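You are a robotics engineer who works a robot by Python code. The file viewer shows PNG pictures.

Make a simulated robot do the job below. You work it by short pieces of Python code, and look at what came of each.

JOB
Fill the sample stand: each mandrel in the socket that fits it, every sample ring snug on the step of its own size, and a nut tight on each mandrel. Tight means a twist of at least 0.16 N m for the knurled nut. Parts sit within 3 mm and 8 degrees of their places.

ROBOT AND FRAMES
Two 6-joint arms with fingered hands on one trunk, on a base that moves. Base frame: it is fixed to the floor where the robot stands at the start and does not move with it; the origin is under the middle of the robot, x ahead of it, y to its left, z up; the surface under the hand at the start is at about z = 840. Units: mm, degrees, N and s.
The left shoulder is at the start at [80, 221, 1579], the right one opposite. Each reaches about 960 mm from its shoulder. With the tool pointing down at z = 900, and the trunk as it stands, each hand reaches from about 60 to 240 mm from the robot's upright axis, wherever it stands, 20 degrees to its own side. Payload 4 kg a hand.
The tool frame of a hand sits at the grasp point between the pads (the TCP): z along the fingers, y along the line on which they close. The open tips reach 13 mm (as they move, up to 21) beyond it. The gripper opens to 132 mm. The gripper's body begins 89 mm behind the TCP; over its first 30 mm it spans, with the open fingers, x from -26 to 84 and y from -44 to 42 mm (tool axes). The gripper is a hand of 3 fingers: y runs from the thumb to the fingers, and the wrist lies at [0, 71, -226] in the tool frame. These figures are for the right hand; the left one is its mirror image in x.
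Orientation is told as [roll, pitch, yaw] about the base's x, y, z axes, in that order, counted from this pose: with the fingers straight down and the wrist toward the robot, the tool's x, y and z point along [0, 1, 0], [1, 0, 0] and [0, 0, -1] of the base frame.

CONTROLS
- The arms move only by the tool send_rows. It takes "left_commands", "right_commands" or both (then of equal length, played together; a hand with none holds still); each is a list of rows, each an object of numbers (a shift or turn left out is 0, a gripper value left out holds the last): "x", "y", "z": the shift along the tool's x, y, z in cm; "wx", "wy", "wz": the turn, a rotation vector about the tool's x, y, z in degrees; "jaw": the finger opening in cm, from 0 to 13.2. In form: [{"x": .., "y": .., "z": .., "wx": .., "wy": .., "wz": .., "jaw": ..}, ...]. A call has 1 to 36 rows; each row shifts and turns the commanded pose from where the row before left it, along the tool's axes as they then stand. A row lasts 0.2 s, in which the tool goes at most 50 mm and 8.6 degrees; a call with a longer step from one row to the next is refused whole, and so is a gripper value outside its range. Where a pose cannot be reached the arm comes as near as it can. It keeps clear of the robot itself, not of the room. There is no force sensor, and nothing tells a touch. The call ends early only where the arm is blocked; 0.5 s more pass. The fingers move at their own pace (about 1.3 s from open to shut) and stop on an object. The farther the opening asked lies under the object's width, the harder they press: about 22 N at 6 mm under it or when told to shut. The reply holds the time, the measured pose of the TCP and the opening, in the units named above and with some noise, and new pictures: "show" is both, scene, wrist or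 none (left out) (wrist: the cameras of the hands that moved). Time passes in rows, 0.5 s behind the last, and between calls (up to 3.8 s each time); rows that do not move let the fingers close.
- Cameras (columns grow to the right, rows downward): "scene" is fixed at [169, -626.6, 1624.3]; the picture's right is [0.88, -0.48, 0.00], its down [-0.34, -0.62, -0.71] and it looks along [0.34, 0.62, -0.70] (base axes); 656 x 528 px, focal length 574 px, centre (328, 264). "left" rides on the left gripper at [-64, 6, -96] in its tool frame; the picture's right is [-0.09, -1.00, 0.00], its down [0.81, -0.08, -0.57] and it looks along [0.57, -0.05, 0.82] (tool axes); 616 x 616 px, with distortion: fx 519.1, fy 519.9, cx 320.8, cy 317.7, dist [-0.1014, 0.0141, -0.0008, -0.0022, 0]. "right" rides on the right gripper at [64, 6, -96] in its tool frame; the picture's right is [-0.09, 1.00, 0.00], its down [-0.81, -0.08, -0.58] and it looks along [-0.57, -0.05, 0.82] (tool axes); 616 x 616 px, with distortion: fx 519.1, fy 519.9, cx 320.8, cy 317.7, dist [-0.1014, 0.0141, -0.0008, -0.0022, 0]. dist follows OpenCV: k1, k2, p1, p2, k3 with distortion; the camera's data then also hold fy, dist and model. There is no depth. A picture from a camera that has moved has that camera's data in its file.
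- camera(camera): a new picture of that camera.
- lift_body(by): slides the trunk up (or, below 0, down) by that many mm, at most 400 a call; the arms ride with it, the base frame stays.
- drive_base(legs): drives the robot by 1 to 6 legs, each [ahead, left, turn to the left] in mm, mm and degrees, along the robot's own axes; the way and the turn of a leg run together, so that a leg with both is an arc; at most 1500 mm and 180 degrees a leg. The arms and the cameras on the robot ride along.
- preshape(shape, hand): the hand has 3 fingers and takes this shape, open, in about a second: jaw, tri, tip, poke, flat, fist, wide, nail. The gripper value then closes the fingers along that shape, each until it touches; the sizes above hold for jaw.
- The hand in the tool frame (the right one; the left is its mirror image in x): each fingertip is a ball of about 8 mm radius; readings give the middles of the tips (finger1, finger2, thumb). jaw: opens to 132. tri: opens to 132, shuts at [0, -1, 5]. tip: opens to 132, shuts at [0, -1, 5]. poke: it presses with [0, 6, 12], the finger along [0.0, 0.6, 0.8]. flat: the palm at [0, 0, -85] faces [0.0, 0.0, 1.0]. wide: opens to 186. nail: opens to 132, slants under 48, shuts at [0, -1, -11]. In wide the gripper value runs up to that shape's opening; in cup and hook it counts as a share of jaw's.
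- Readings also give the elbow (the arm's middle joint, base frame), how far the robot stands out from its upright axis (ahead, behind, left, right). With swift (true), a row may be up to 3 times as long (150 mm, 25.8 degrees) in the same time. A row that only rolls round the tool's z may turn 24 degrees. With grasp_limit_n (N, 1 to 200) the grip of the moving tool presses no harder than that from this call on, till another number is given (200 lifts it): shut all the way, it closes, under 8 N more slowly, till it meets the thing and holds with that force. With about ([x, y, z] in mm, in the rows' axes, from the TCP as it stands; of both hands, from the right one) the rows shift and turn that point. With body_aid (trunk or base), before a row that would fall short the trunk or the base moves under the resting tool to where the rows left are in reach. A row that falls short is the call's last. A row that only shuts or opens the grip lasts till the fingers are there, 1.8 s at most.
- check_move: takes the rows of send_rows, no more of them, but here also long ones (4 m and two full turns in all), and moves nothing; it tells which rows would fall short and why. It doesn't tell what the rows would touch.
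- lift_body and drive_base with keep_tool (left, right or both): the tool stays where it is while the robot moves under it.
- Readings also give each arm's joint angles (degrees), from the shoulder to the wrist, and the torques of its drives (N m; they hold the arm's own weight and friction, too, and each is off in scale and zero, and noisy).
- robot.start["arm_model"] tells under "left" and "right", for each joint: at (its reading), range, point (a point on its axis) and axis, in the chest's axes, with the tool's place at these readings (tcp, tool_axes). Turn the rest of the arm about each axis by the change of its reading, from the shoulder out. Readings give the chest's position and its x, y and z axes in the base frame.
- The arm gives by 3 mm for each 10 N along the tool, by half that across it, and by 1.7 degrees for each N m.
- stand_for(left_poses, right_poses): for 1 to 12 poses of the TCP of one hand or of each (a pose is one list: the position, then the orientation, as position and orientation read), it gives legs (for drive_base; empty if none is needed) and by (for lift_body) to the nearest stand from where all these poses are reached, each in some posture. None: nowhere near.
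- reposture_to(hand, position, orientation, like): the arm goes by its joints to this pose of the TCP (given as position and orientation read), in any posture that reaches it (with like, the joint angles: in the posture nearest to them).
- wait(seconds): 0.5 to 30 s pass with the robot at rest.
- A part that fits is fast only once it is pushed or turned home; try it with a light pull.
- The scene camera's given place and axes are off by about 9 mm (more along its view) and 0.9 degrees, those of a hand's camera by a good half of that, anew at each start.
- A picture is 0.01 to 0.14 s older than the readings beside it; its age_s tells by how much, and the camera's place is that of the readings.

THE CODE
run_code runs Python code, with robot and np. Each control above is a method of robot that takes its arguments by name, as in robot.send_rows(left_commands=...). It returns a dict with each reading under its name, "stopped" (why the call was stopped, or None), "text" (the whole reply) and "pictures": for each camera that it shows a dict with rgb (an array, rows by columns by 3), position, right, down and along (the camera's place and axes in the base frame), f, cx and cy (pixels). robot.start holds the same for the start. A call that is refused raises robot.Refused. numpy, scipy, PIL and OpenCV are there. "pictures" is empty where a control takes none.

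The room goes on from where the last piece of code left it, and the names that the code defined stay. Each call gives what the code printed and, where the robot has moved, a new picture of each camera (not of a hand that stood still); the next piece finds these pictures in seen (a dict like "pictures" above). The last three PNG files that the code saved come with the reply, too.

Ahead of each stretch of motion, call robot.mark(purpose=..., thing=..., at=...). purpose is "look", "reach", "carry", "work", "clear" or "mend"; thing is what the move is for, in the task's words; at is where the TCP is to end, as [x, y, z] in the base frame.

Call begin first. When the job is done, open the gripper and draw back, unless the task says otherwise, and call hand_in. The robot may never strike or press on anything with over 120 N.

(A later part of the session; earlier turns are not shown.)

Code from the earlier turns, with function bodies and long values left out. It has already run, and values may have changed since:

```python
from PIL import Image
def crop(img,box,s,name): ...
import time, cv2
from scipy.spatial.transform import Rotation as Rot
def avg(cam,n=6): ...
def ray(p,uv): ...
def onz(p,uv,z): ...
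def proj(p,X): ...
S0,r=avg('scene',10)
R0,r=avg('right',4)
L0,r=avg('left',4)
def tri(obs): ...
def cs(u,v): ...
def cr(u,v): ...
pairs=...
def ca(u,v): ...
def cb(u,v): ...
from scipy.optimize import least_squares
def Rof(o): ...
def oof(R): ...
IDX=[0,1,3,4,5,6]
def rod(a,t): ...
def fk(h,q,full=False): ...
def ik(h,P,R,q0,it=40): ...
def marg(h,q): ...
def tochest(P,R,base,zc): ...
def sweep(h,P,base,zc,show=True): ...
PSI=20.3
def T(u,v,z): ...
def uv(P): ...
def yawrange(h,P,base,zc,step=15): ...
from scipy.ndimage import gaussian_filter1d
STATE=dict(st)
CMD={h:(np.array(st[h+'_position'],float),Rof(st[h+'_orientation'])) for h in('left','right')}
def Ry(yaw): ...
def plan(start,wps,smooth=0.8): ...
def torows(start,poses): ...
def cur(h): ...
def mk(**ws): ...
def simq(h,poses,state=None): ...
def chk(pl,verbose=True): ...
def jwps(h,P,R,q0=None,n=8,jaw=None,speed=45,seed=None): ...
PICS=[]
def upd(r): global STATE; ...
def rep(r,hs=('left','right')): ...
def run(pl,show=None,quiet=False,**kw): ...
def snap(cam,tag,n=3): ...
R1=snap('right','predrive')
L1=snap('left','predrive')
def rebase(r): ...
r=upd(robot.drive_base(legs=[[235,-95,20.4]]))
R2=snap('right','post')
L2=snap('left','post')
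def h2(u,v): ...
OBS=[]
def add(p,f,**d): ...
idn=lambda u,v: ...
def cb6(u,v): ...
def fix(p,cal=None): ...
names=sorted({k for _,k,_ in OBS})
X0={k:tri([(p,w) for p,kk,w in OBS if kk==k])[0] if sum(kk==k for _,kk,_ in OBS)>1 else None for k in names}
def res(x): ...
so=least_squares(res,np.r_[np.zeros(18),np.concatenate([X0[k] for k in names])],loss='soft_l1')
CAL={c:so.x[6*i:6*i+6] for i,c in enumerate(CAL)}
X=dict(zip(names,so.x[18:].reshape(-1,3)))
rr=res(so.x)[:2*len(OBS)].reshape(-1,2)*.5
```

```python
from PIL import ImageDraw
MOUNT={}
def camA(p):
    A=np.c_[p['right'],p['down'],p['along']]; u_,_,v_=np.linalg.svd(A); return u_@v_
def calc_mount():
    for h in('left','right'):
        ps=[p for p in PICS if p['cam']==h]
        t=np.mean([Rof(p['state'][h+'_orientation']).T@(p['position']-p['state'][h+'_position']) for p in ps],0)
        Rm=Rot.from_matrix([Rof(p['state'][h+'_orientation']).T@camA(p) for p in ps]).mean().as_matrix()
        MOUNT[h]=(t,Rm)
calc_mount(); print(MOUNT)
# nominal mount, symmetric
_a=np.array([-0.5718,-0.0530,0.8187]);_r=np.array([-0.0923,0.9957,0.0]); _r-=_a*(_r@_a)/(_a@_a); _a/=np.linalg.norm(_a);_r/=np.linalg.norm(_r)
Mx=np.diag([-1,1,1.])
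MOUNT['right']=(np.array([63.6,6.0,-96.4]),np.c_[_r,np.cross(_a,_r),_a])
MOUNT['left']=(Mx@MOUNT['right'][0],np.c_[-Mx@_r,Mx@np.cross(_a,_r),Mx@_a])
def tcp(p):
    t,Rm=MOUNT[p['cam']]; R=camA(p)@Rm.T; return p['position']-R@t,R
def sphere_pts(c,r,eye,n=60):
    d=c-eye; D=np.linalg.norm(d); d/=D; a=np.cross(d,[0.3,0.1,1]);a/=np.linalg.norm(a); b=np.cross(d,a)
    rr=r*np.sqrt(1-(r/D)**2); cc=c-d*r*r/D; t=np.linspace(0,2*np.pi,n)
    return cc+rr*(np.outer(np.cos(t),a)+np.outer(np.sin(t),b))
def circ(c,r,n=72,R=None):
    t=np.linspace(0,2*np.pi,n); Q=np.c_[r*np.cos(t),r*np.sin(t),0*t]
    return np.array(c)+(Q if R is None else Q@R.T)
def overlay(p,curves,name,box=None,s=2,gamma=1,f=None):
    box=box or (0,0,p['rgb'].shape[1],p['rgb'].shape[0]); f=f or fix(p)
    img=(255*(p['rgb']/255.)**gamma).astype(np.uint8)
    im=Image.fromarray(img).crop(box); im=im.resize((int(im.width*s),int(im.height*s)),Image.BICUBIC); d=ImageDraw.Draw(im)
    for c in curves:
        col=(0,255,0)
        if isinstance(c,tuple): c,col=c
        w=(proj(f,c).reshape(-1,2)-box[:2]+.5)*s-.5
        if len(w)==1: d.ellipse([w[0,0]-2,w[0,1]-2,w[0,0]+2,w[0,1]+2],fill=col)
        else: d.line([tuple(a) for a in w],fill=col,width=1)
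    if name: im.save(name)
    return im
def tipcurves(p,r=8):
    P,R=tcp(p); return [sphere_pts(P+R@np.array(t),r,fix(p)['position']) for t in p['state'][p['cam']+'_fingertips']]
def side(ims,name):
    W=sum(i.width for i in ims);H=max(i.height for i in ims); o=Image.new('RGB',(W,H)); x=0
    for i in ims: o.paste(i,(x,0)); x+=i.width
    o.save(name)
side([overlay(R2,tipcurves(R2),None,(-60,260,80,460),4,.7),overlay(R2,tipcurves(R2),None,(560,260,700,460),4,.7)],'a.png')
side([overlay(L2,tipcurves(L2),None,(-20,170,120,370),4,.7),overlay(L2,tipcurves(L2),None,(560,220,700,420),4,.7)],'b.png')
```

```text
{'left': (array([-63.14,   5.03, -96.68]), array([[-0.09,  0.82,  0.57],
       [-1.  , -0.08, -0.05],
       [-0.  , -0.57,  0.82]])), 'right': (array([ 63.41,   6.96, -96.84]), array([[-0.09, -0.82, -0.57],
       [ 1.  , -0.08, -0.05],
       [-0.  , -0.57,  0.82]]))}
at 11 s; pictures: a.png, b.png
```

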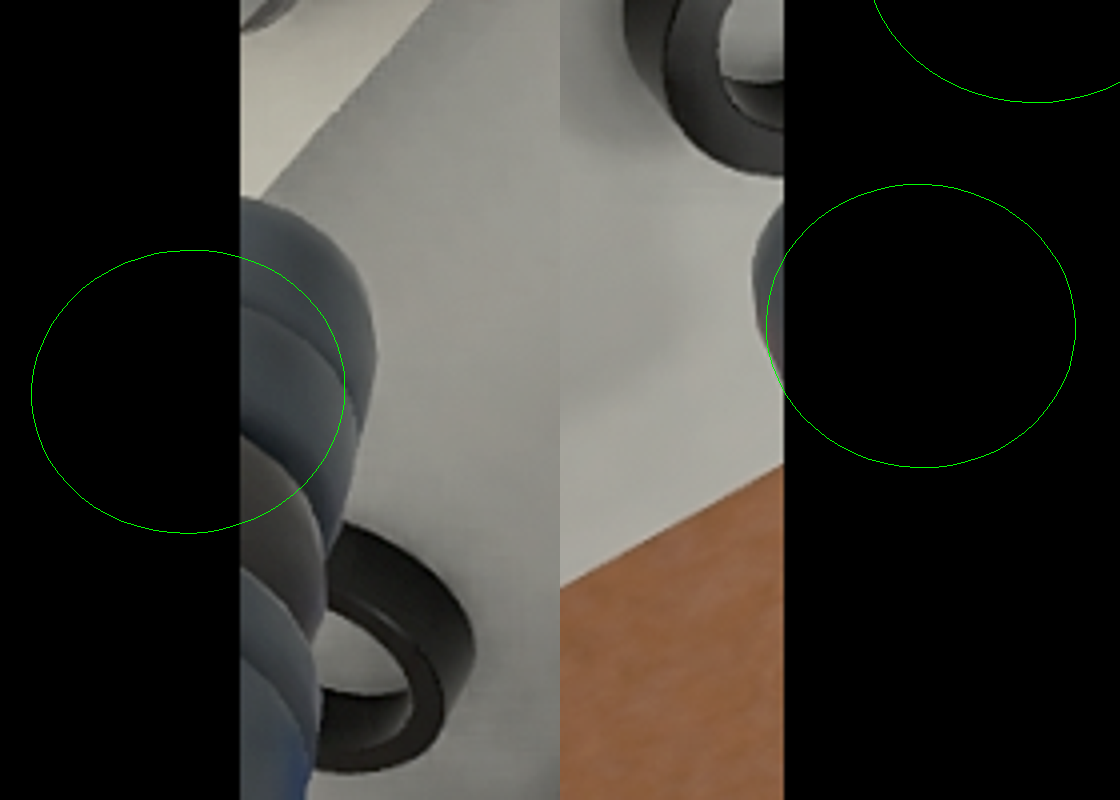

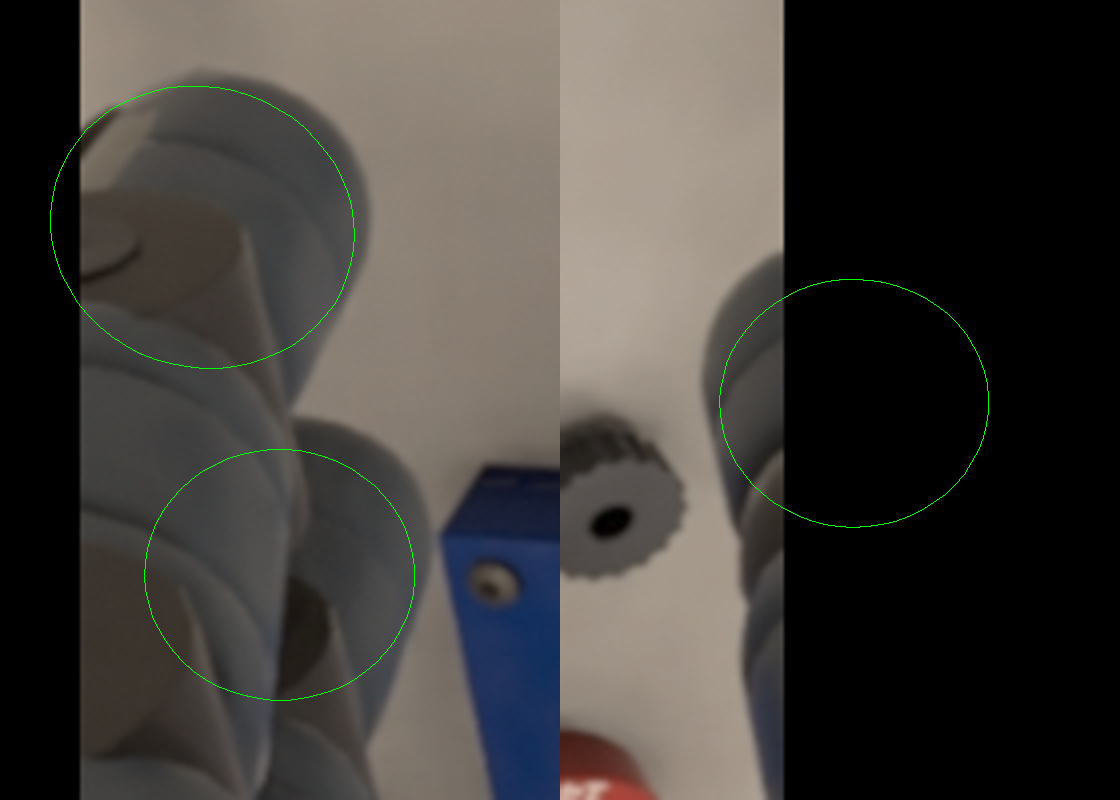

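```python
def mandrel(c,d0,hs=15,top=93,R=None):
    R=np.eye(3) if R is None else R; c=np.array(c,float); cv=[]
    cv.append(circ(c,d0/2,R=R))
    for k in range(5): cv.append((circ(c+R@[0,0,hs*(k+1)-1.5],d0/2-3*k,R=R),(255,255,0)))
    cv.append((circ(c+R@[0,0,top],3.5,R=R),(255,0,0)))
    return cv
MC={'m1':T(712.3,13.0,859.5),'m2':T(712.8,-77,859.5),'m3':T(713.3,-167,859.5)}
ims=[overlay(L2,mandrel(MC[k],d),None,b,5,.8) for k,d,b in(('m1',40,(75,10,205,140)),('m2',42,(280,10,380,140)),('m3',38,(455,40,585,170)))]
side(ims,'a.png')
ims=[overlay(L2,[],None,b,5,.8) for k,d,b in(('m1',40,(75,10,205,140)),('m2',42,(280,10,380,140)),('m3',38,(455,40,585,170)))]
side(ims,'b.png')
overlay(S0,sum([mandrel(MC[k],d) for k,d in(('m1',40),('m2',42),('m3',38))],[]),'c.png',(320,140,430,235),11)
```

```text
at 11 s; pictures: a.png, b.png, c.png
```

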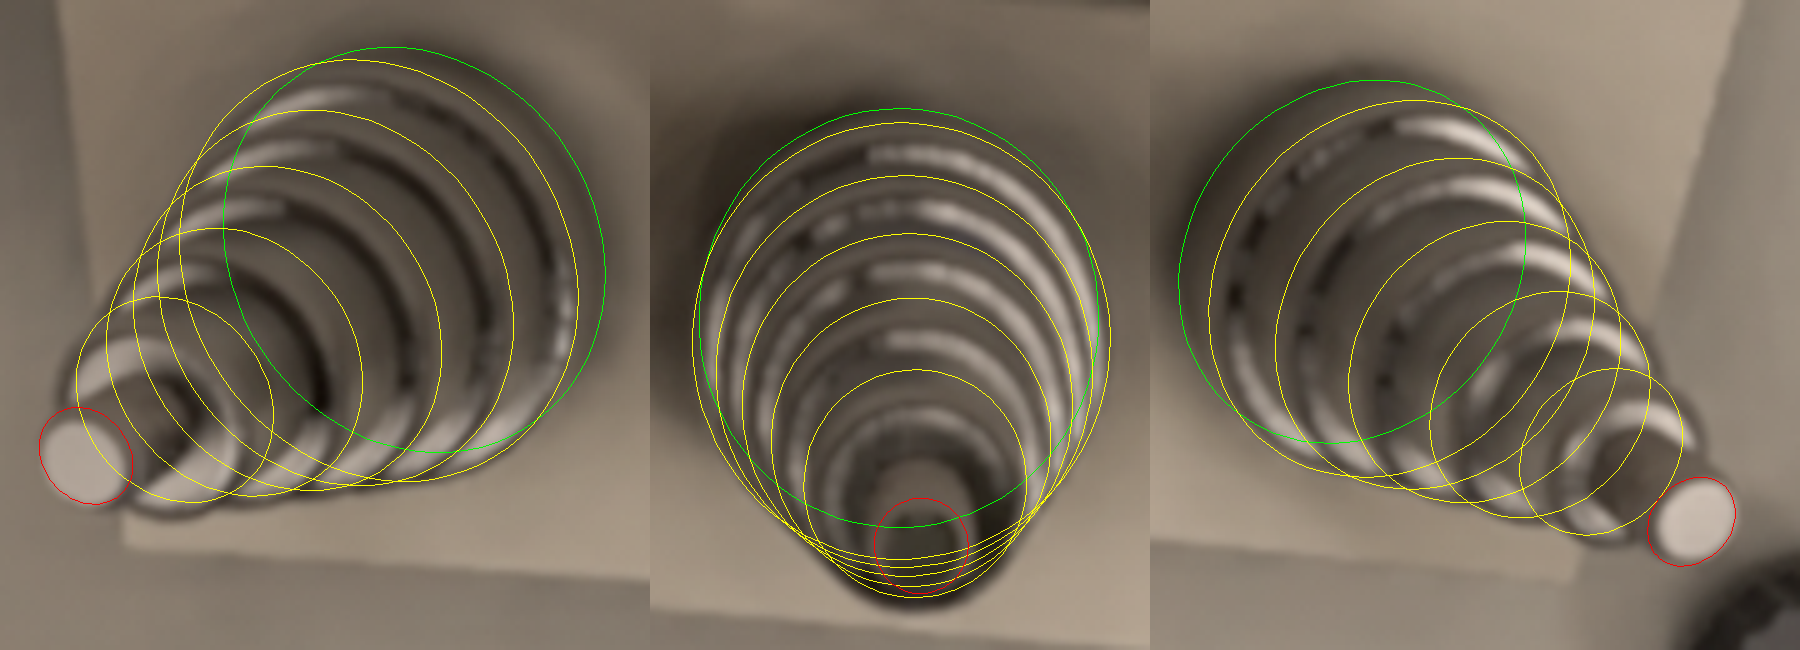

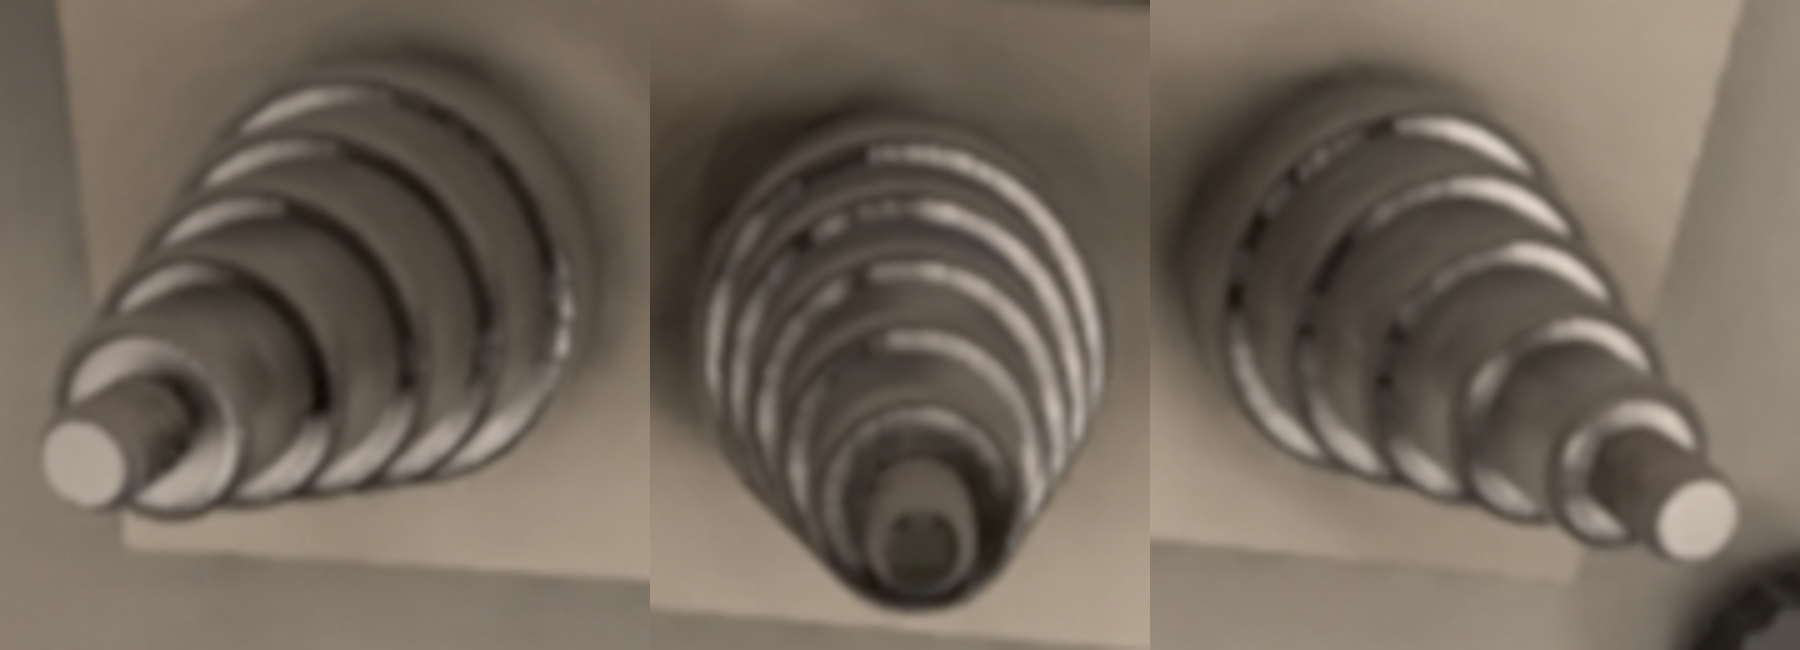

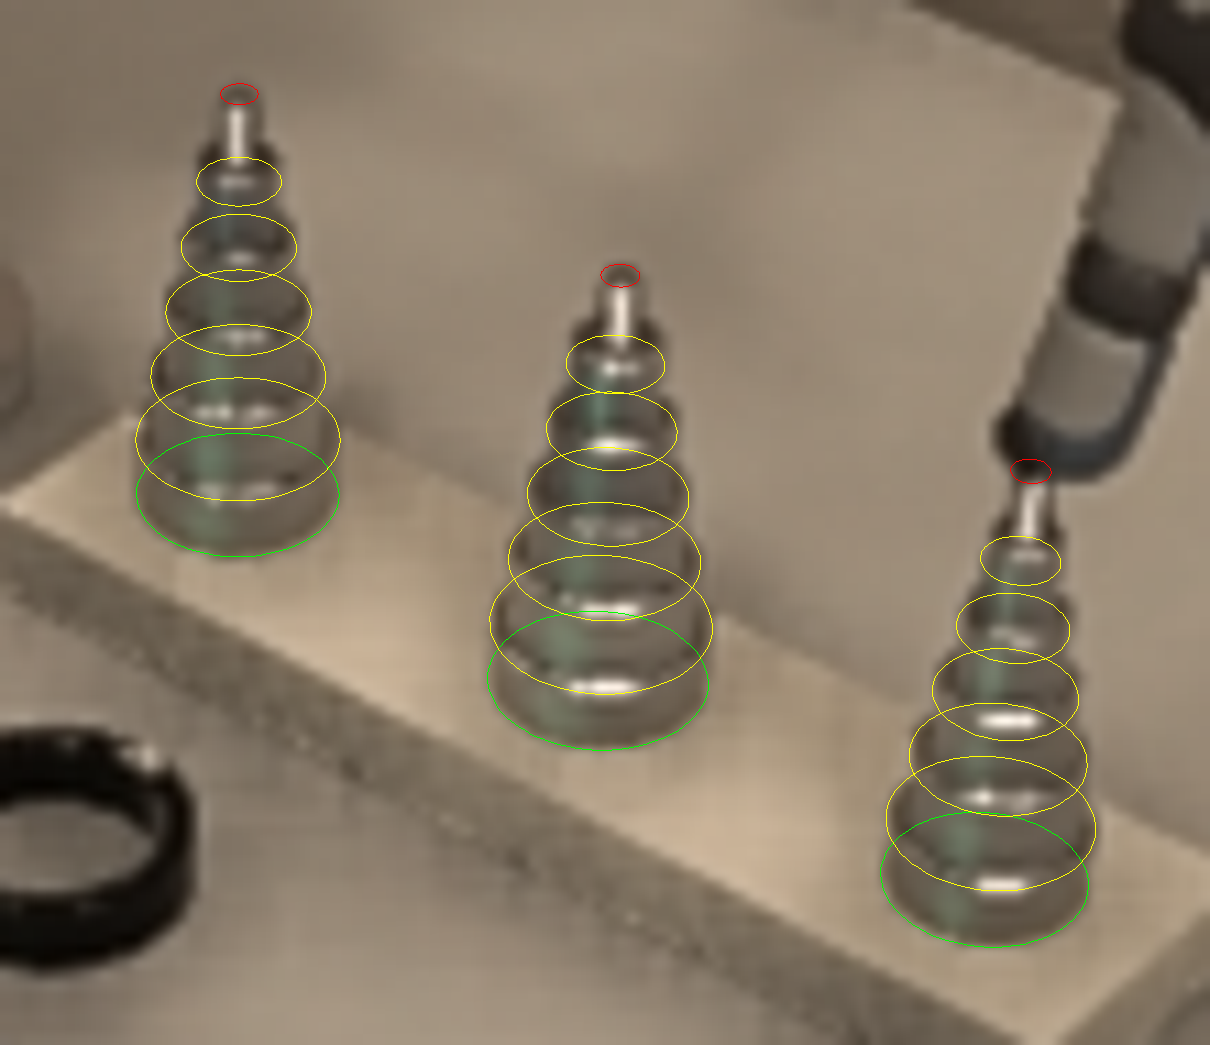

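```python
def ikb(h,P,R,seed=None):
    s=STATE; C=np.array(s['chest position']); A=np.array(s['chest axes']).T
    return ik(h,A.T@(np.array(P)-C),A.T@R,seed if seed is not None else s[h+'_joint angles'],80)
def fakecam(h,P,R):
    t,Rm=MOUNT[h]; p=dict(R2 if h=='right' else L2); p['position']=P+R@t; p['right'],p['down'],p['along']=(R@Rm).T; return fix(p)
def obspose(cam,yaw,tilt,lean=0):
    R=Ry(yaw)@Rot.from_euler('y',-tilt,degrees=True).as_matrix()@Rot.from_euler('x',lean,degrees=True).as_matrix()
    return cam-R@MOUNT['right'][0],R
for cam,tg in ((T(615,-215,975),T(512,21,895)),(T(630,-290,975),T(513,-79,895)),(T(630,-370,975),T(514,-179,895))):
    print('cam',uv(cam))
    for yaw in(-140,-150,-160):
        for tilt in (20,30):
            P,R=obspose(cam,yaw,tilt); q,e=ikb('right',P,R)
            print(yaw,tilt,uv(P),np.round(q[IDX]),round(e,1),proj(fakecam('right',P,R),[tg,tg-[0,0,33]]).round().tolist())
```

```text
cam [ 615. -215.  975.]
-140 20 [ 559.99 -140.1   906.17] [-22. -12.  94.  35. -51. 155.] 0.0 [[210.0, 505.0], [214.0, 440.0]]
-140 30 [ 553.21 -132.03  923.32] [-18. -11.  93.  45. -57. 152.] 0.0 [[206.0, 409.0], [208.0, 346.0]]
-150 20 [ 573.83 -131.69  906.17] [-25. -12.  94.  27. -45. 169.] 0.0 [[304.0, 505.0], [303.0, 440.0]]
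-150 30 [ 568.56 -122.56  923.32] [-20. -12.  93.  40. -49. 163.] 0.0 [[298.0, 408.0], [296.0, 346.0]]
-160 20 [ 588.92 -125.81  906.17] [-27. -11.  93.  16. -40. 172.] 53.2 [[397.0, 499.0], [390.0, 435.0]]
-160 30 [ 585.31 -115.9   923.32] [-22. -12.  94.  32. -42. 172.] 18.4 [[388.0, 401.0], [382.0, 340.0]]
cam [ 630. -290.  975.]
-140 20 [ 574.99 -215.1   906.17] [ -7. -13.  94.  41. -60. 141.] 0.0 [[261.0, 496.0], [263.0, 428.0]]
-140 30 [ 568.21 -207.03  923.32] [ -3. -11.  93.  48. -68. 141.] 0.0 [[256.0, 400.0], [256.0, 334.0]]
-150 20 [ 588.83 -206.69  906.17] [ -9. -13.  95.  36. -52. 152.] 0.0 [[354.0, 493.0], [349.0, 426.0]]
-150 30 [ 583.56 -197.56  923.32] [ -5. -12.  94.  46. -59. 150.] 0.0 [[346.0, 396.0], [341.0, 331.0]]
-160 20 [ 603.92 -200.81  906.17] [-12. -13.  95.  29. -46. 166.] 0.0 [[447.0, 484.0], [436.0, 416.0]]
-160 30 [ 600.31 -190.9   923.32] [ -7. -13.  94.  42. -51. 160.] 0.0 [[437.0, 386.0], [427.0, 321.0]]
cam [ 630. -370.  975.]
-140 20 [ 574.99 -295.1   906.17] [  9. -13.  94.  44. -71. 128.] 0.0 [[282.0, 484.0], [282.0, 413.0]]
-140 30 [ 568.21 -287.03  923.32] [ 12. -10.  92.  49. -79. 131.] 0.0 [[276.0, 388.0], [275.0, 319.0]]
-150 20 [ 588.83 -286.69  906.17] [  7. -14.  95.  42. -63. 137.] 0.0 [[374.0, 480.0], [367.0, 409.0]]
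-150 30 [ 583.56 -277.56  923.32] [ 11. -11.  93.  49. -71. 138.] 0.0 [[366.0, 382.0], [359.0, 314.0]]
-160 20 [ 603.92 -280.81  906.17] [  5. -14.  95.  38. -55. 148.] 0.0 [[466.0, 469.0], [453.0, 398.0]]
-160 30 [ 600.31 -270.9   923.32] [  9. -12.  94.  47. -62. 147.] 0.0 [[456.0, 372.0], [444.0, 303.0]]
at 11 s; pictures: none, as the robot has not moved
```

```python
Po,Ro=obspose(T(625,-250,975),-145,25); print(uv(Po))
pl=mk(left=[(T(712.8,-77,975),Ry(95),56,25)],right=[(Po,Ro,76,40)])
chk(pl,False)
robot.mark(purpose='reach',thing='mandrel 42',at=T(712.8,-77,975).tolist())
r=run(pl)
R3=snap('right','obs1');L3=snap('left','pre_m2')
for p in (R3,L3):
    P,R=tcp(p); print(uv(P),uv(P-CMD[p['cam']][0]),uv(Rot.from_matrix(R@CMD[p['cam']][1].T).as_rotvec(degrees=True)))
overlay(R3,tipcurves(R3),'a.png',s=2,gamma=.7); overlay(L3,tipcurves(L3)+mandrel(MC['m2'],42,16),'b.png',s=2,gamma=.7)
```

```text
[ 573.49 -165.97  914.51]
check: every row is in reach
left fingertips at the last pose, as now bent (base frame): [[675.0, 247.0, 970.0], [653.0, 237.0, 970.0], [727.0, 107.0, 971.0]]
right fingertips at the last pose, as now bent (base frame): [[561.0, -22.0, 904.0], [543.0, -10.0, 914.0], [638.0, 106.0, 910.0]]
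left 8 max err 0.0 min margin 21 end [-13.   8.  86.  38. -82. 106.]
right 8 max err 0.0 min margin 20 end [-14. -12.  94.  41. -55. 152.]
t 13.4 stopped None chest [246.4, -56.8, 1578.6]
left uvz [711.76 -76.81 975.2 ] err uvz [-1.04  0.19  0.2 ] ori [0.3, 0.1, 115.0] drot [-0.13  0.29 -0.3 ] w 55.1 
   tips [[-11.6, 35.4, 4.1], [12.3, 34.3, 5.7], [0.0, -36.1, 3.9]] 
   q [-12.7, 7.1, 0.0, 87.5, 38.4, -82.9, 106.3] tq [-0.79, 12.09, 0.41, 6.41, 0.17, -0.01, 0.01]
right uvz [ 574.15 -165.47  913.2 ] err uvz [ 0.67  0.5  -1.31] ori [-25.2, -0.1, -124.7] drot [ 0.11  0.2  -0.  ] w 69.4 
   tips [[12.1, 42.9, 4.6], [-12.3, 42.8, 5.0], [0.6, -44.1, 4.7]] 
   q [-14.4, -12.5, 0.0, 94.3, 40.4, -54.2, 152.9] tq [0.62, 4.09, -0.58, 4.95, 0.58, 0.12, -0.09]
[ 574.6  -164.93  913.26] [ 1.12  1.04 -1.25] [ 0.04  0.22 -0.12]
[711.74 -77.65 974.58] [-1.06 -0.65 -0.42] [-0.02  0.52 -0.14]
at 14 s; pictures: scene, right, left, a.png, b.png
```

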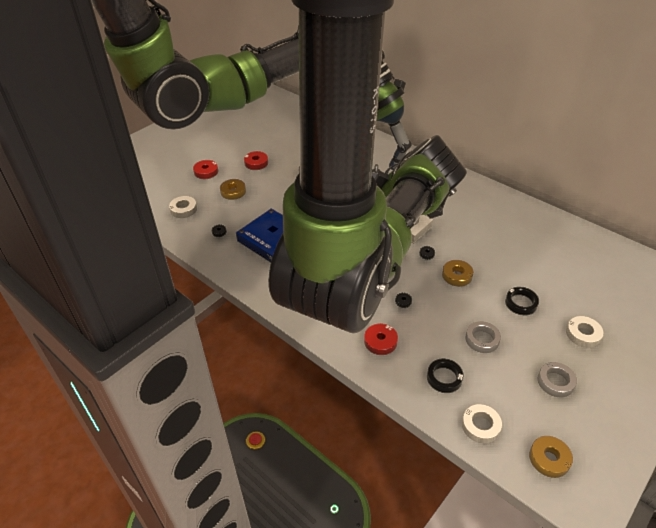

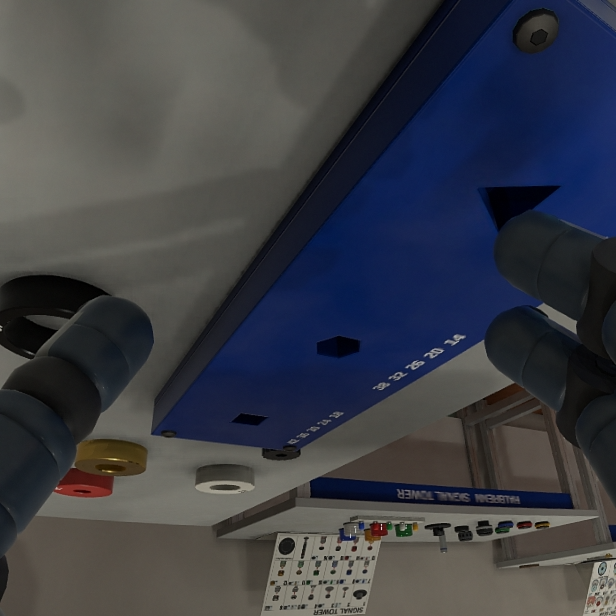

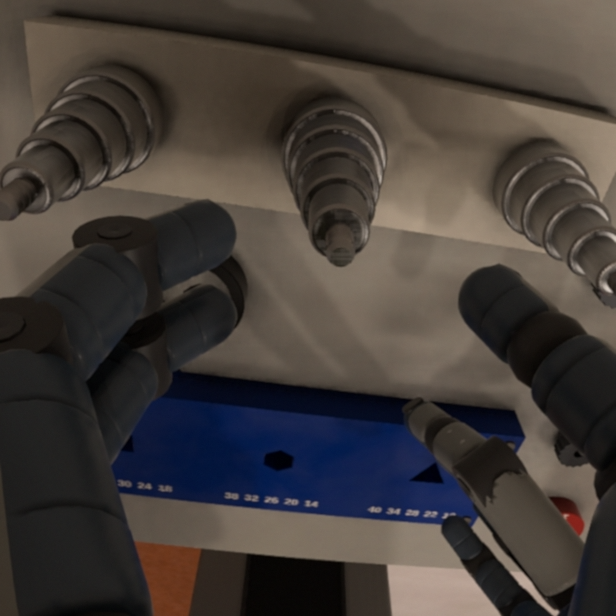

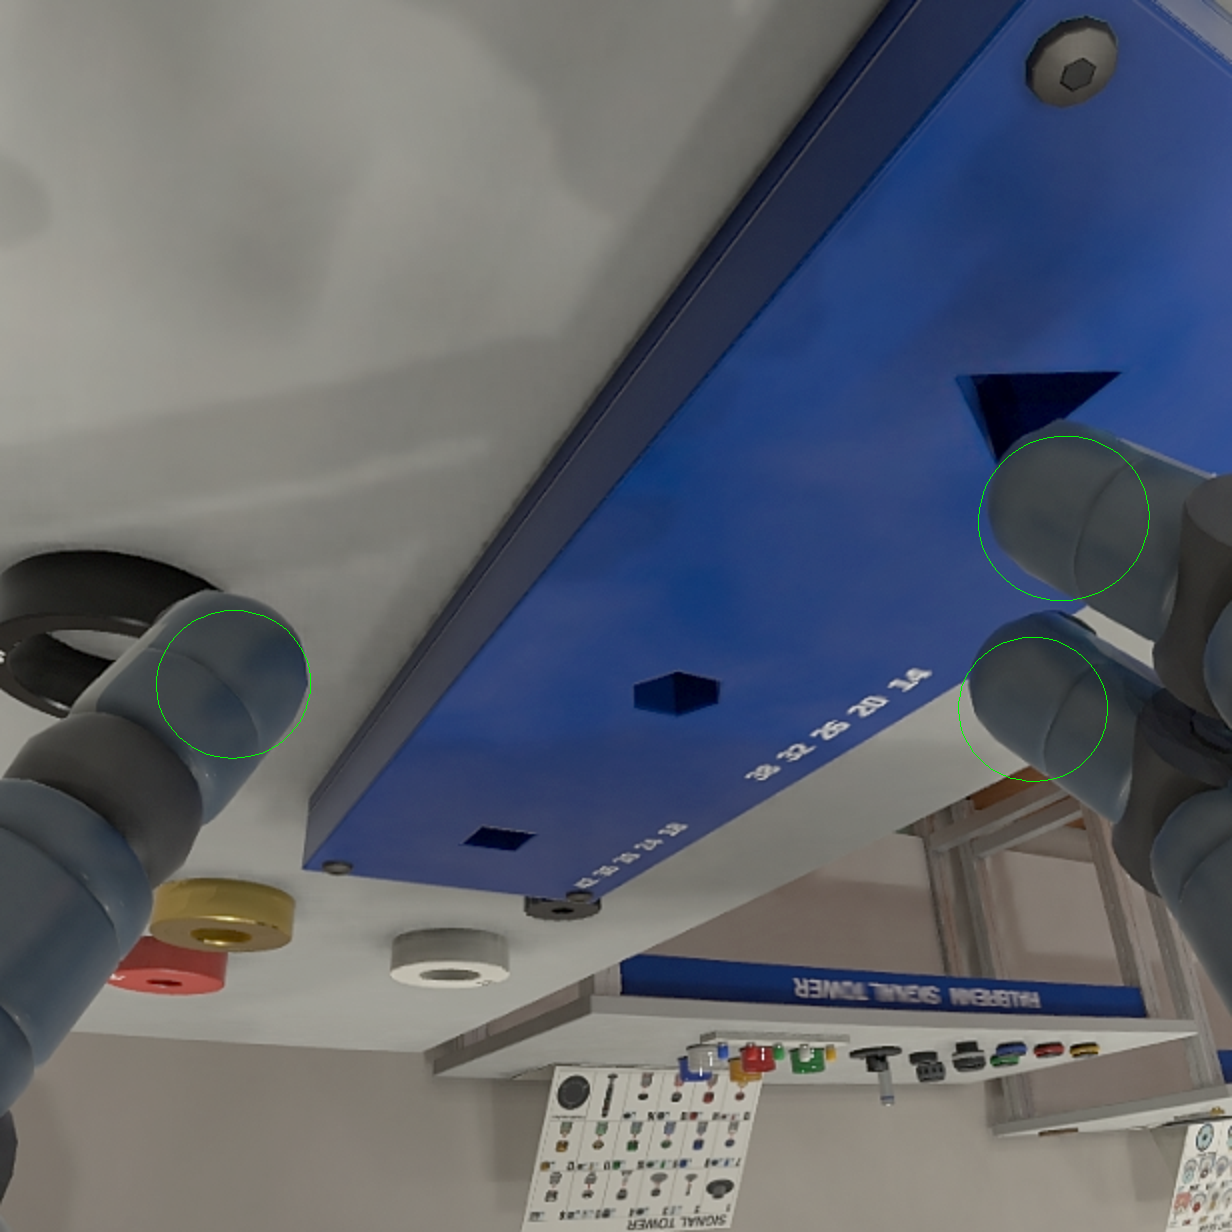

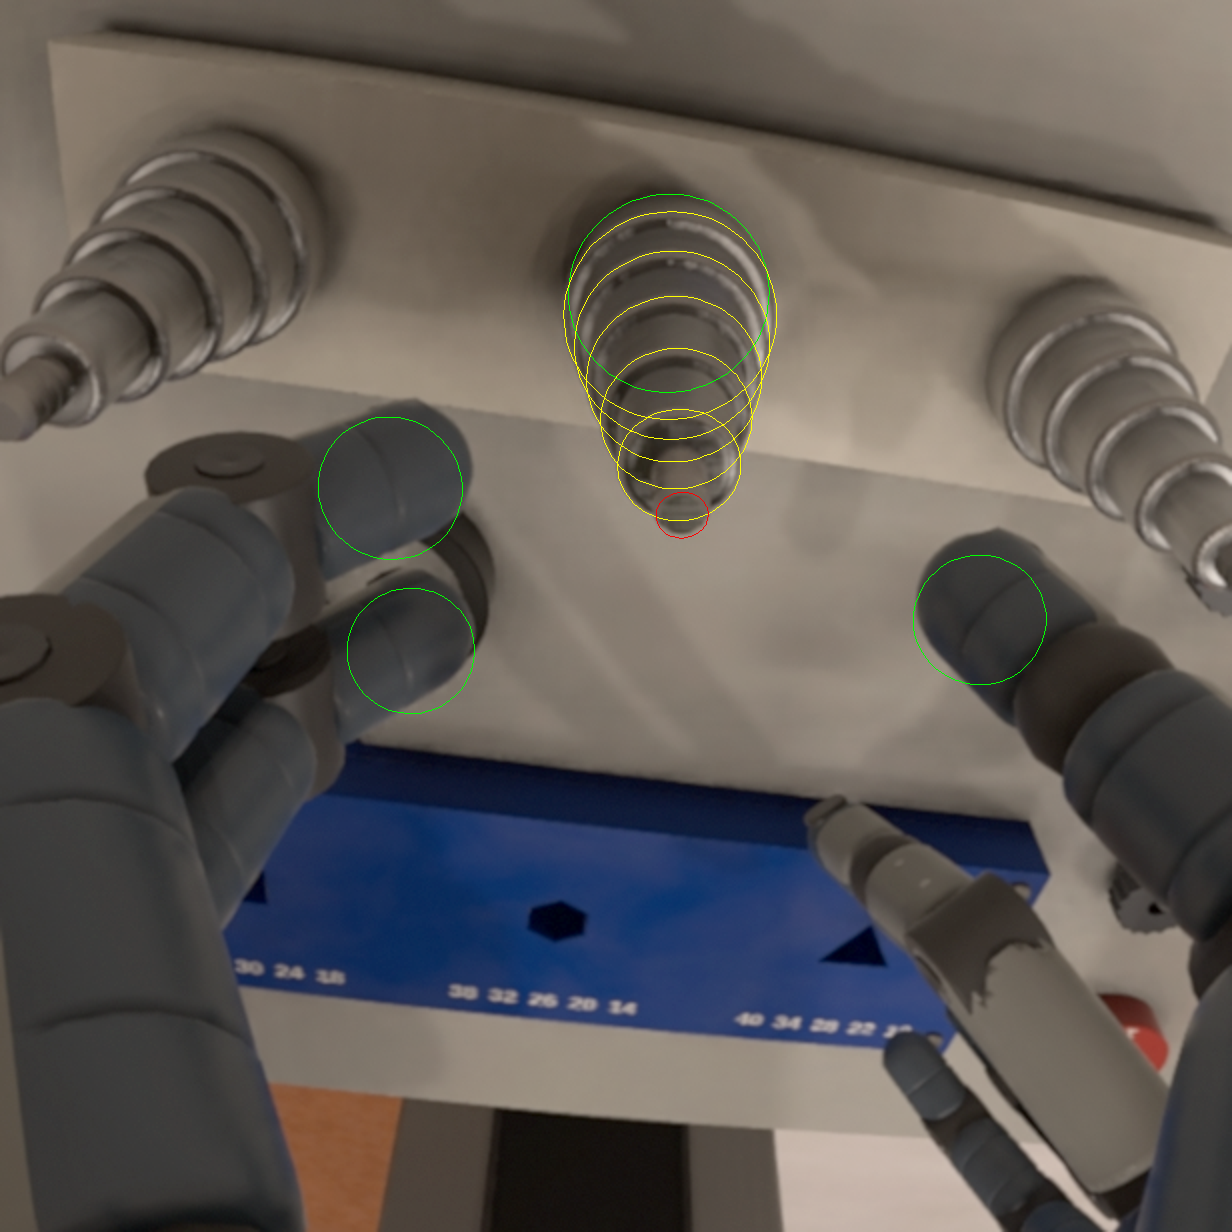

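```python
from scipy.ndimage import map_coordinates
def edges(p,f,C,Cd,srch=2.5,thr=4):
    """C: Nx3 points, Cd: same points nudged along the curve. returns idx, image point, normal"""
    w=proj(f,C).reshape(-1,2); t=proj(f,Cd).reshape(-1,2)-w; t/=np.linalg.norm(t,axis=1)[:,None]+1e-12; n=np.c_[t[:,1],-t[:,0]]
    H,W=p['rgb'].shape[:2]; s=np.arange(-srch-2,srch+2.01,.25); img=p['rgb'].astype(np.float32)
    ok=(w[:,0]>5)&(w[:,0]<W-6)&(w[:,1]>5)&(w[:,1]<H-6)&((C-f['position'])@f['along']>20)
    Xc=C-f['position']; ok&=np.hypot(Xc@f['right'],Xc@f['down'])<1.05*(Xc@f['along'])
    G=w[:,None,None,:]+n[:,None,None,:]*s[None,:,None,None]+t[:,None,None,:]*np.array([-1,0,1.])[None,None,:,None]
    pr=np.stack([map_coordinates(img[...,c],[G[...,1],G[...,0]],order=1,mode='nearest').mean(2) for c in range(3)],-1)
    g=np.linalg.norm(gaussian_filter1d(pr,2.4,axis=1,order=1),axis=2)*4/np.sqrt(3)
    a=8; k=g[:,a:-a].argmax(1)+a; i=np.arange(len(w)); g0,g1,g2=g[i,k-1],g[i,k],g[i,k+1]
    ok&=(g1>thr)&(g1>=g0)&(g1>=g2)
    d=s[k]+.25*np.clip(.5*(g0-g2)/(g0-2*g1+g2-1e-9),-1,1)
    return i[ok],(w+n*d[:,None])[ok],n[ok]
def seg(a,b,n,m=.12):
    t=np.linspace(m,1-m,n)[:,None]; return a+(b-a)*t,a+(b-a)*(t+.002)
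def polyc(Vs,n,m=.15):
    o=[seg(Vs[i],Vs[(i+1)%len(Vs)],n,m) for i in range(len(Vs))]; return np.vstack([a for a,b in o]),np.vstack([b for a,b in o])
def circc(c,r,n=48,R=None,a0=0,a1=360):
    t=np.radians(np.linspace(a0,a1,n,endpoint=False)); o=[]
    for tt in(t,t+.003):
        Q=np.c_[r*np.cos(tt),r*np.sin(tt),0*tt]; o.append(np.array(c)+(Q if R is None else Q@R.T))
    return tuple(o)
def Rz(a): return Rot.from_euler('z',a,degrees=True).as_matrix()
G=dict(su=508.,sv=-79.2,sa=.55,sz=861.5,tz=838.,SL=299.5,SW=99.,du=5.2,sp=100.,a_sq=8.3,a_hx=8.3,a_tr=7.2,rh=14.3,Ro=27.,rc=.3,nh=14.,nr=4.2)
RN={'14':14,'20':20,'22':22,'26':26,'28':28,'30':30,'34':34,'36':36,'38':38,'40':40,'42':42,'32':32,'24':24,'r1':16,'r2':18}
for k in RN:
    w=uv(X['r'+k]) if 'r'+k in X else None
    if w is None:
        w=uv(onz(fix(S0),dict(r1=(205.3,166.2),r2=(255.3,157.5),**{'24':(232.3,186.3),'32':(310.7,168.7),'42':(324.3,214.3)})[k],852.3))
    G[k+'u'],G[k+'v']=w[:2]
for k in('n1','n2','n3'): G[k+'u'],G[k+'v']=uv(X[k])[:2]
def SP(g,a,b,z=None): return T(g['su'],g['sv'],g['sz'] if z is None else z)+Rz(PSI+g['sa'])@np.array([a,b,0])
def sock(g,k): return SP(g,g['du'],{'sq':1,'hx':0,'tr':-1}[k]*g['sp'])
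def polyv(c,k,apo,ang):
    n={'sq':4,'hx':6,'tr':3}[k]; a0={'sq':45,'hx':0,'tr':0}[k]; r=apo/np.cos(np.pi/n)
    t=np.radians(ang+a0+np.arange(n)*360/n); return c+np.c_[r*np.cos(t),r*np.sin(t),0*t]
def feat(g,k):
    a,b=g['SW']/2,g['SL']/2
    if k=='eN': return seg(SP(g,-a,-b),SP(g,-a,b),40,.03)
    if k=='eF': return seg(SP(g,a,-b),SP(g,a,b),40,.03)
    if k=='eL': return seg(SP(g,-a,b),SP(g,a,b),20,.06)
    if k=='eR': return seg(SP(g,-a,-b),SP(g,a,-b),20,.06)
    if k=='bF': return seg(SP(g,a,-b,g['tz']),SP(g,a,b,g['tz']),40,.03)
    if k=='bR': return seg(SP(g,-a,-b,g['tz']),SP(g,a,-b,g['tz']),20,.06)
    if k=='bN': return seg(SP(g,-a,-b,g['tz']),SP(g,-a,b,g['tz']),40,.03)
    if k in('sq','hx','tr'): return polyc(polyv(sock(g,k),k,g['a_'+k],PSI+g['sa']),{'sq':6,'hx':4,'tr':8}[k],.22)
    nm=k[1:]
    if nm[0]=='n': return circc(T(g[nm+'u'],g[nm+'v'],g['tz']+g['nh']),g['nr'],20)
    c=T(g[nm+'u'],g[nm+'v'],g['tz']+g['rh'])
    return circc(c,g['Ro'],48) if k[0]=='o' else circc(c,RN[nm]/2+g['rc'],36)
def rg_(*ks): return [a+k for k in ks for a in 'oi']
USE=[(R0,['eN','eR','in3']+rg_('14','22','40','36','38','26','34','30','20')),
(R1,rg_('14')),(R2,['eN','eL','bF','bR','sq','hx','tr','in2','in3']+rg_('14','22','36','28')),
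(R3,['eL','bF','eF','sq','hx','tr']+rg_('24','28')),
(L1,['eN','eF','eR','sq','hx','tr']),(L2,['eN','eL','eR','bF','sq','hx','tr','in2','in3']+rg_('14','42','32')),(L3,['eN','bF','hx','tr']),
(S0,['eF','eL','bN','bR','sq','hx','tr']+rg_(*RN))]
ims=[overlay(p,[feat(G,k)[0][i:i+1] for k in ks for i in range(len(feat(G,k)[0]))],None,s=2) for p,ks in (USE[2],USE[3])]
ims[0].save('a.png');ims[1].save('b.png')
```

```text
at 14 s; pictures: a.png, b.png
```

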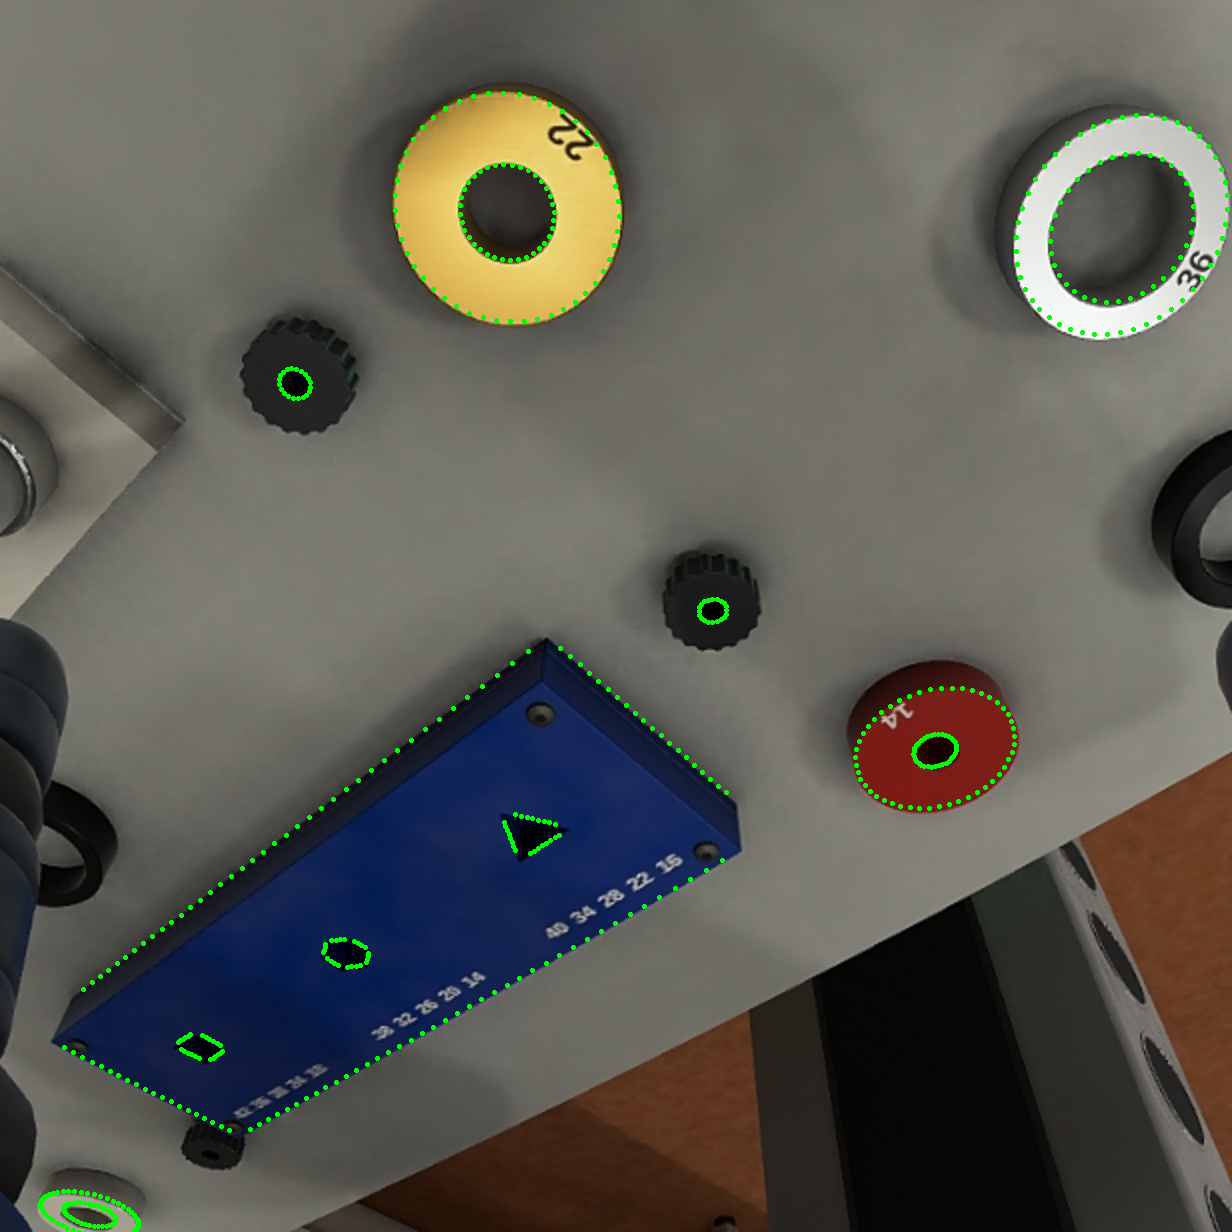

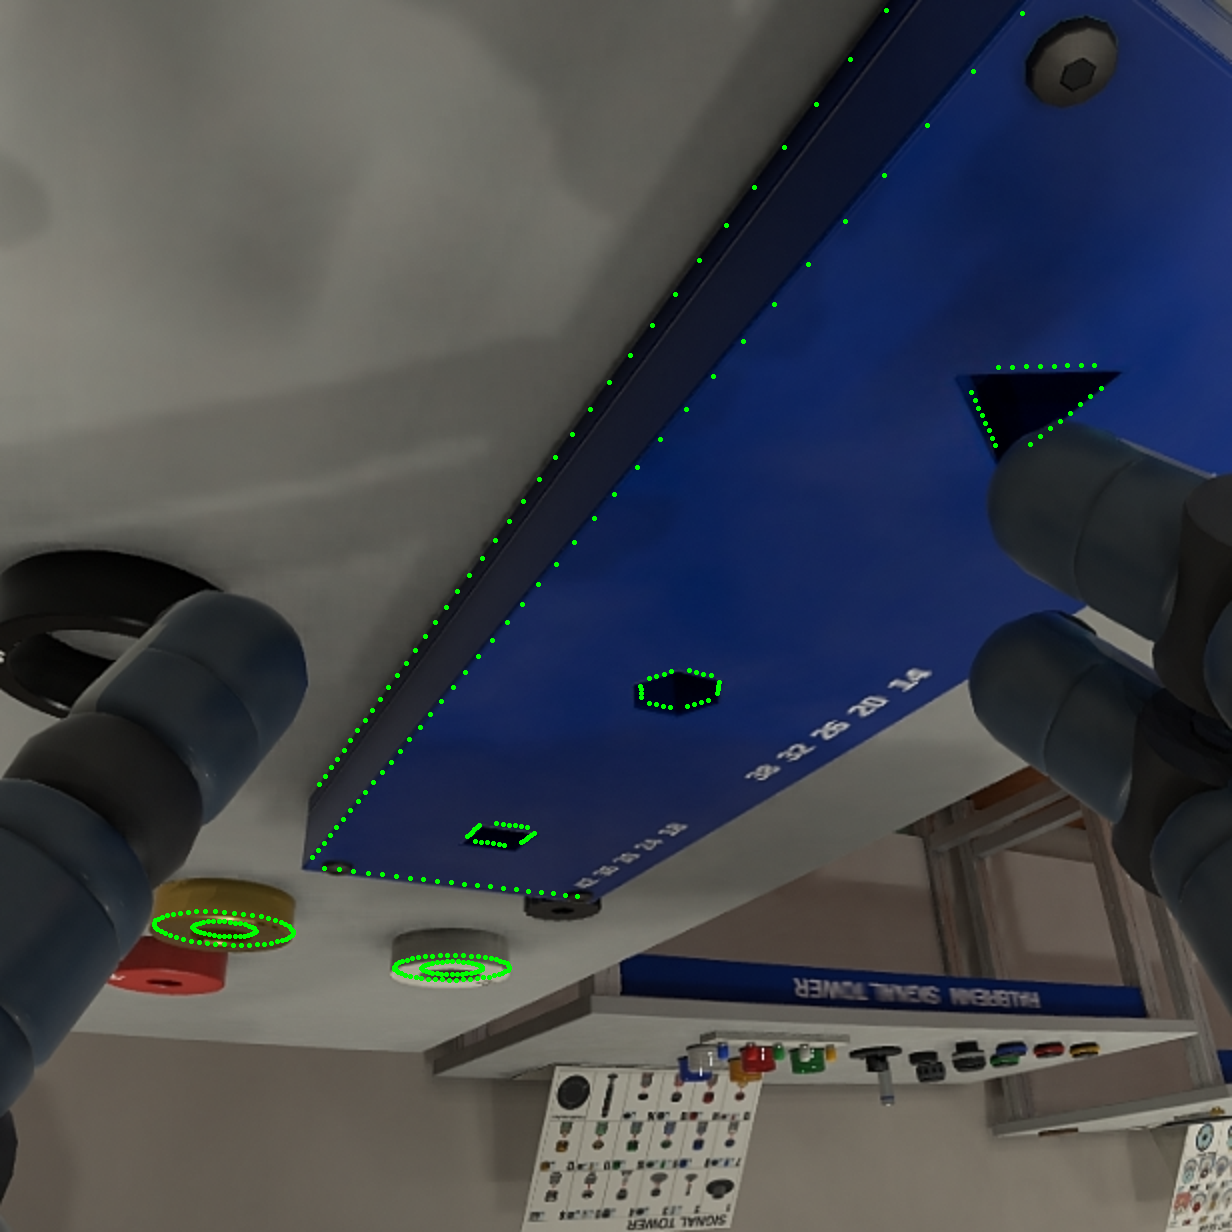

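```python
from scipy.sparse import lil_matrix
def fixd(p,cal,d):
    return fix(p,{p['cam']:cal[p['cam']]+d})
PD={}
def ba(USE,srch,sig=(.2,.03),fixed=(),verbose=True,extra=None):
    global CAL
    E=[]
    for p,ks in USE:
        f=fixd(p,CAL,PD.get(id(p),np.zeros(6))); e=[]
        for k in ks:
            i,w,n=edges(p,f,*feat(G,k),srch=srch if p['cam']!='scene' else min(srch,1.5))
            if len(i)>3: e.append((k,i,w,n))
        E.append(e)
    gk=[k for k in G if k not in fixed]; g0=np.array([G[k] for k in gk]); cams=list(CAL)
    def un(x):
        g=dict(G); g.update(zip(gk,x[18:18+len(gk)])); return {c:x[6*i:6*i+6] for i,c in enumerate(cams)},g,x[18+len(gk):].reshape(-1,6)
    def rs(x,parts=False):
        cal,g,D=un(x); r=[]; cache={}
        for (p,ks),e,d in zip(USE,E,D):
            f=fixd(p,cal,d)
            for k,i,w,n in e:
                if k not in cache: cache[k]=feat(g,k)[0]
            Q=np.vstack([cache[k][i] for k,i,w,n in e]); W=np.vstack([w for k,i,w,n in e]); N=np.vstack([n for k,i,w,n in e])
            r.append(((proj(f,Q)-W)*N).sum(1))
        if parts: return r
        r=np.concatenate(r)/.35; r=np.sign(r)*np.sqrt(np.log1p(r*r))*.5
        pr=[cal['scene']/np.r_[[9]*3,[.9]*3],cal['left']/np.r_[[6]*3,[.5]*3],cal['right']/np.r_[[6]*3,[.5]*3],(D/np.r_[[sig[0]]*3,[sig[1]]*3]).ravel(),(x[18:18+len(gk)]-g0)/20]
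        if extra: pr.append(extra(cal,g))
        return np.concatenate([r]+pr)
    x=np.r_[np.concatenate([CAL[c] for c in cams]),g0,np.concatenate([PD.get(id(p),np.zeros(6)) for p,_ in USE])]
    so=least_squares(rs,x,method='lm',max_nfev=len(x)*10,diff_step=None)
    cal,g,D=un(so.x); CAL=cal; G.update(g)
    for (p,_),d in zip(USE,D): PD[id(p)]=d
    if verbose:
        sd=np.sqrt(np.diag(np.linalg.pinv(so.jac.T@so.jac)))
        print(CAL,'\nsd',sd[:18]); print({k:(round(float(G[k]),2),round(float(s),2)) for k,s in zip(gk,sd[18:])})
        for (p,_),d,r in zip(USE,D,rs(so.x,True)): print(p['cam'],p['tag'],d,len(r),'med %.2f'%np.median(np.abs(r)))
t0=time.time()
USE=[(p,[k for k in ks if k[0]!='b']) for p,ks in USE]
G['tz']=838.; 
ba(USE,4.5,fixed=('tz',),verbose=False); ba(USE,2,fixed=('tz',)); print(time.time()-t0)
```

```text
{'scene': array([-5.51, -0.97, 11.94, -0.03, -0.76, -0.05]), 'left': array([-5.54, -0.48, -8.8 , -0.29, -0.22,  0.25]), 'right': array([ 1.03, -5.07,  8.58,  0.2 , -0.23,  0.52])} 
sd [1.22 1.4  1.04 0.07 0.07 0.06 0.46 0.68 0.75 0.07 0.06 0.05 0.28 0.64 0.65 0.04 0.05 0.04]
{'su': (508.43, 0.24), 'sv': (-78.53, 0.22), 'sa': (0.52, 0.06), 'sz': (864.18, 0.84), 'SL': (299.2, 0.31), 'SW': (99.46, 0.14), 'du': (4.83, 0.06), 'sp': (100.0, 0.12), 'a_sq': (8.16, 0.07), 'a_hx': (9.12, 0.05), 'a_tr': (7.16, 0.05), 'rh': (17.84, 0.86), 'Ro': (27.7, 0.04), 'rc': (0.54, 0.03), 'nh': (16.79, 0.9), 'nr': (4.36, 0.07), '14u': (445.78, 0.23), '14v': (-302.0, 0.21), '20u': (438.55, 0.45), '20v': (-611.8, 0.46), '22u': (663.11, 0.23), '22v': (-314.79, 0.23), '26u': (684.77, 0.42), '26v': (-551.89, 0.4), '28u': (449.75, 0.48), '28v': (231.31, 0.61), '30u': (419.48, 0.38), '30v': (-510.98, 0.37), '34u': (564.94, 0.39), '34v': (-560.27, 0.39), '36u': (562.01,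 0.28), '36v': (-428.76, 0.25), '38u': (455.12, 0.31), '38v': (-423.23, 0.3), '40u': (678.73, 0.33), '40v': (-438.82, 0.31), '42u': (621.4, 0.29), '42v': (-18.88, 0.3), '32u': (720.69, 0.42), '32v': (111.42, 0.45), '24u': (560.69, 0.46), '24v': (197.1, 0.66), 'r1u': (569.53, 0.7), 'r1v': (299.93, 0.8), 'r2u': (669.3, 0.69), 'r2v': (237.98, 0.81), 'n1u': (447.58, 20.0), 'n1v': (113.24, 20.0), 'n2u': (669.01, 0.25), 'n2v': (-241.81, 0.27), 'n3u': (539.89, 0.25), 'n3v': (-279.95, 0.22)}
right start [-0.   -0.03  0.13  0.02 -0.    0.02] 787 med 0.19
right predrive [ 0.   -0.16 -0.01  0.02  0.    0.01] 84 med 0.43
right post [-0.16  0.22 -0.15 -0.04 -0.02 -0.01] 461 med 0.20
right obs1 [ 0.16 -0.04  0.05  0.    0.02 -0.01] 293 med 0.19
left predrive [-0.16  0.06  0.06 -0.01 -0.03  0.01] 115 med 0.21
left post [-0.03  0.05 -0.11 -0.01 -0.   -0.02] 363 med 0.15
left pre_m2 [ 0.18 -0.11  0.04  0.02  0.03  0.  ] 81 med 0.14
scene start [-0.   -0.    0.01 -0.   -0.   -0.  ] 1280 med 0.23
25.169578790664673
at 14 s; pictures: none, as the robot has not moved
```

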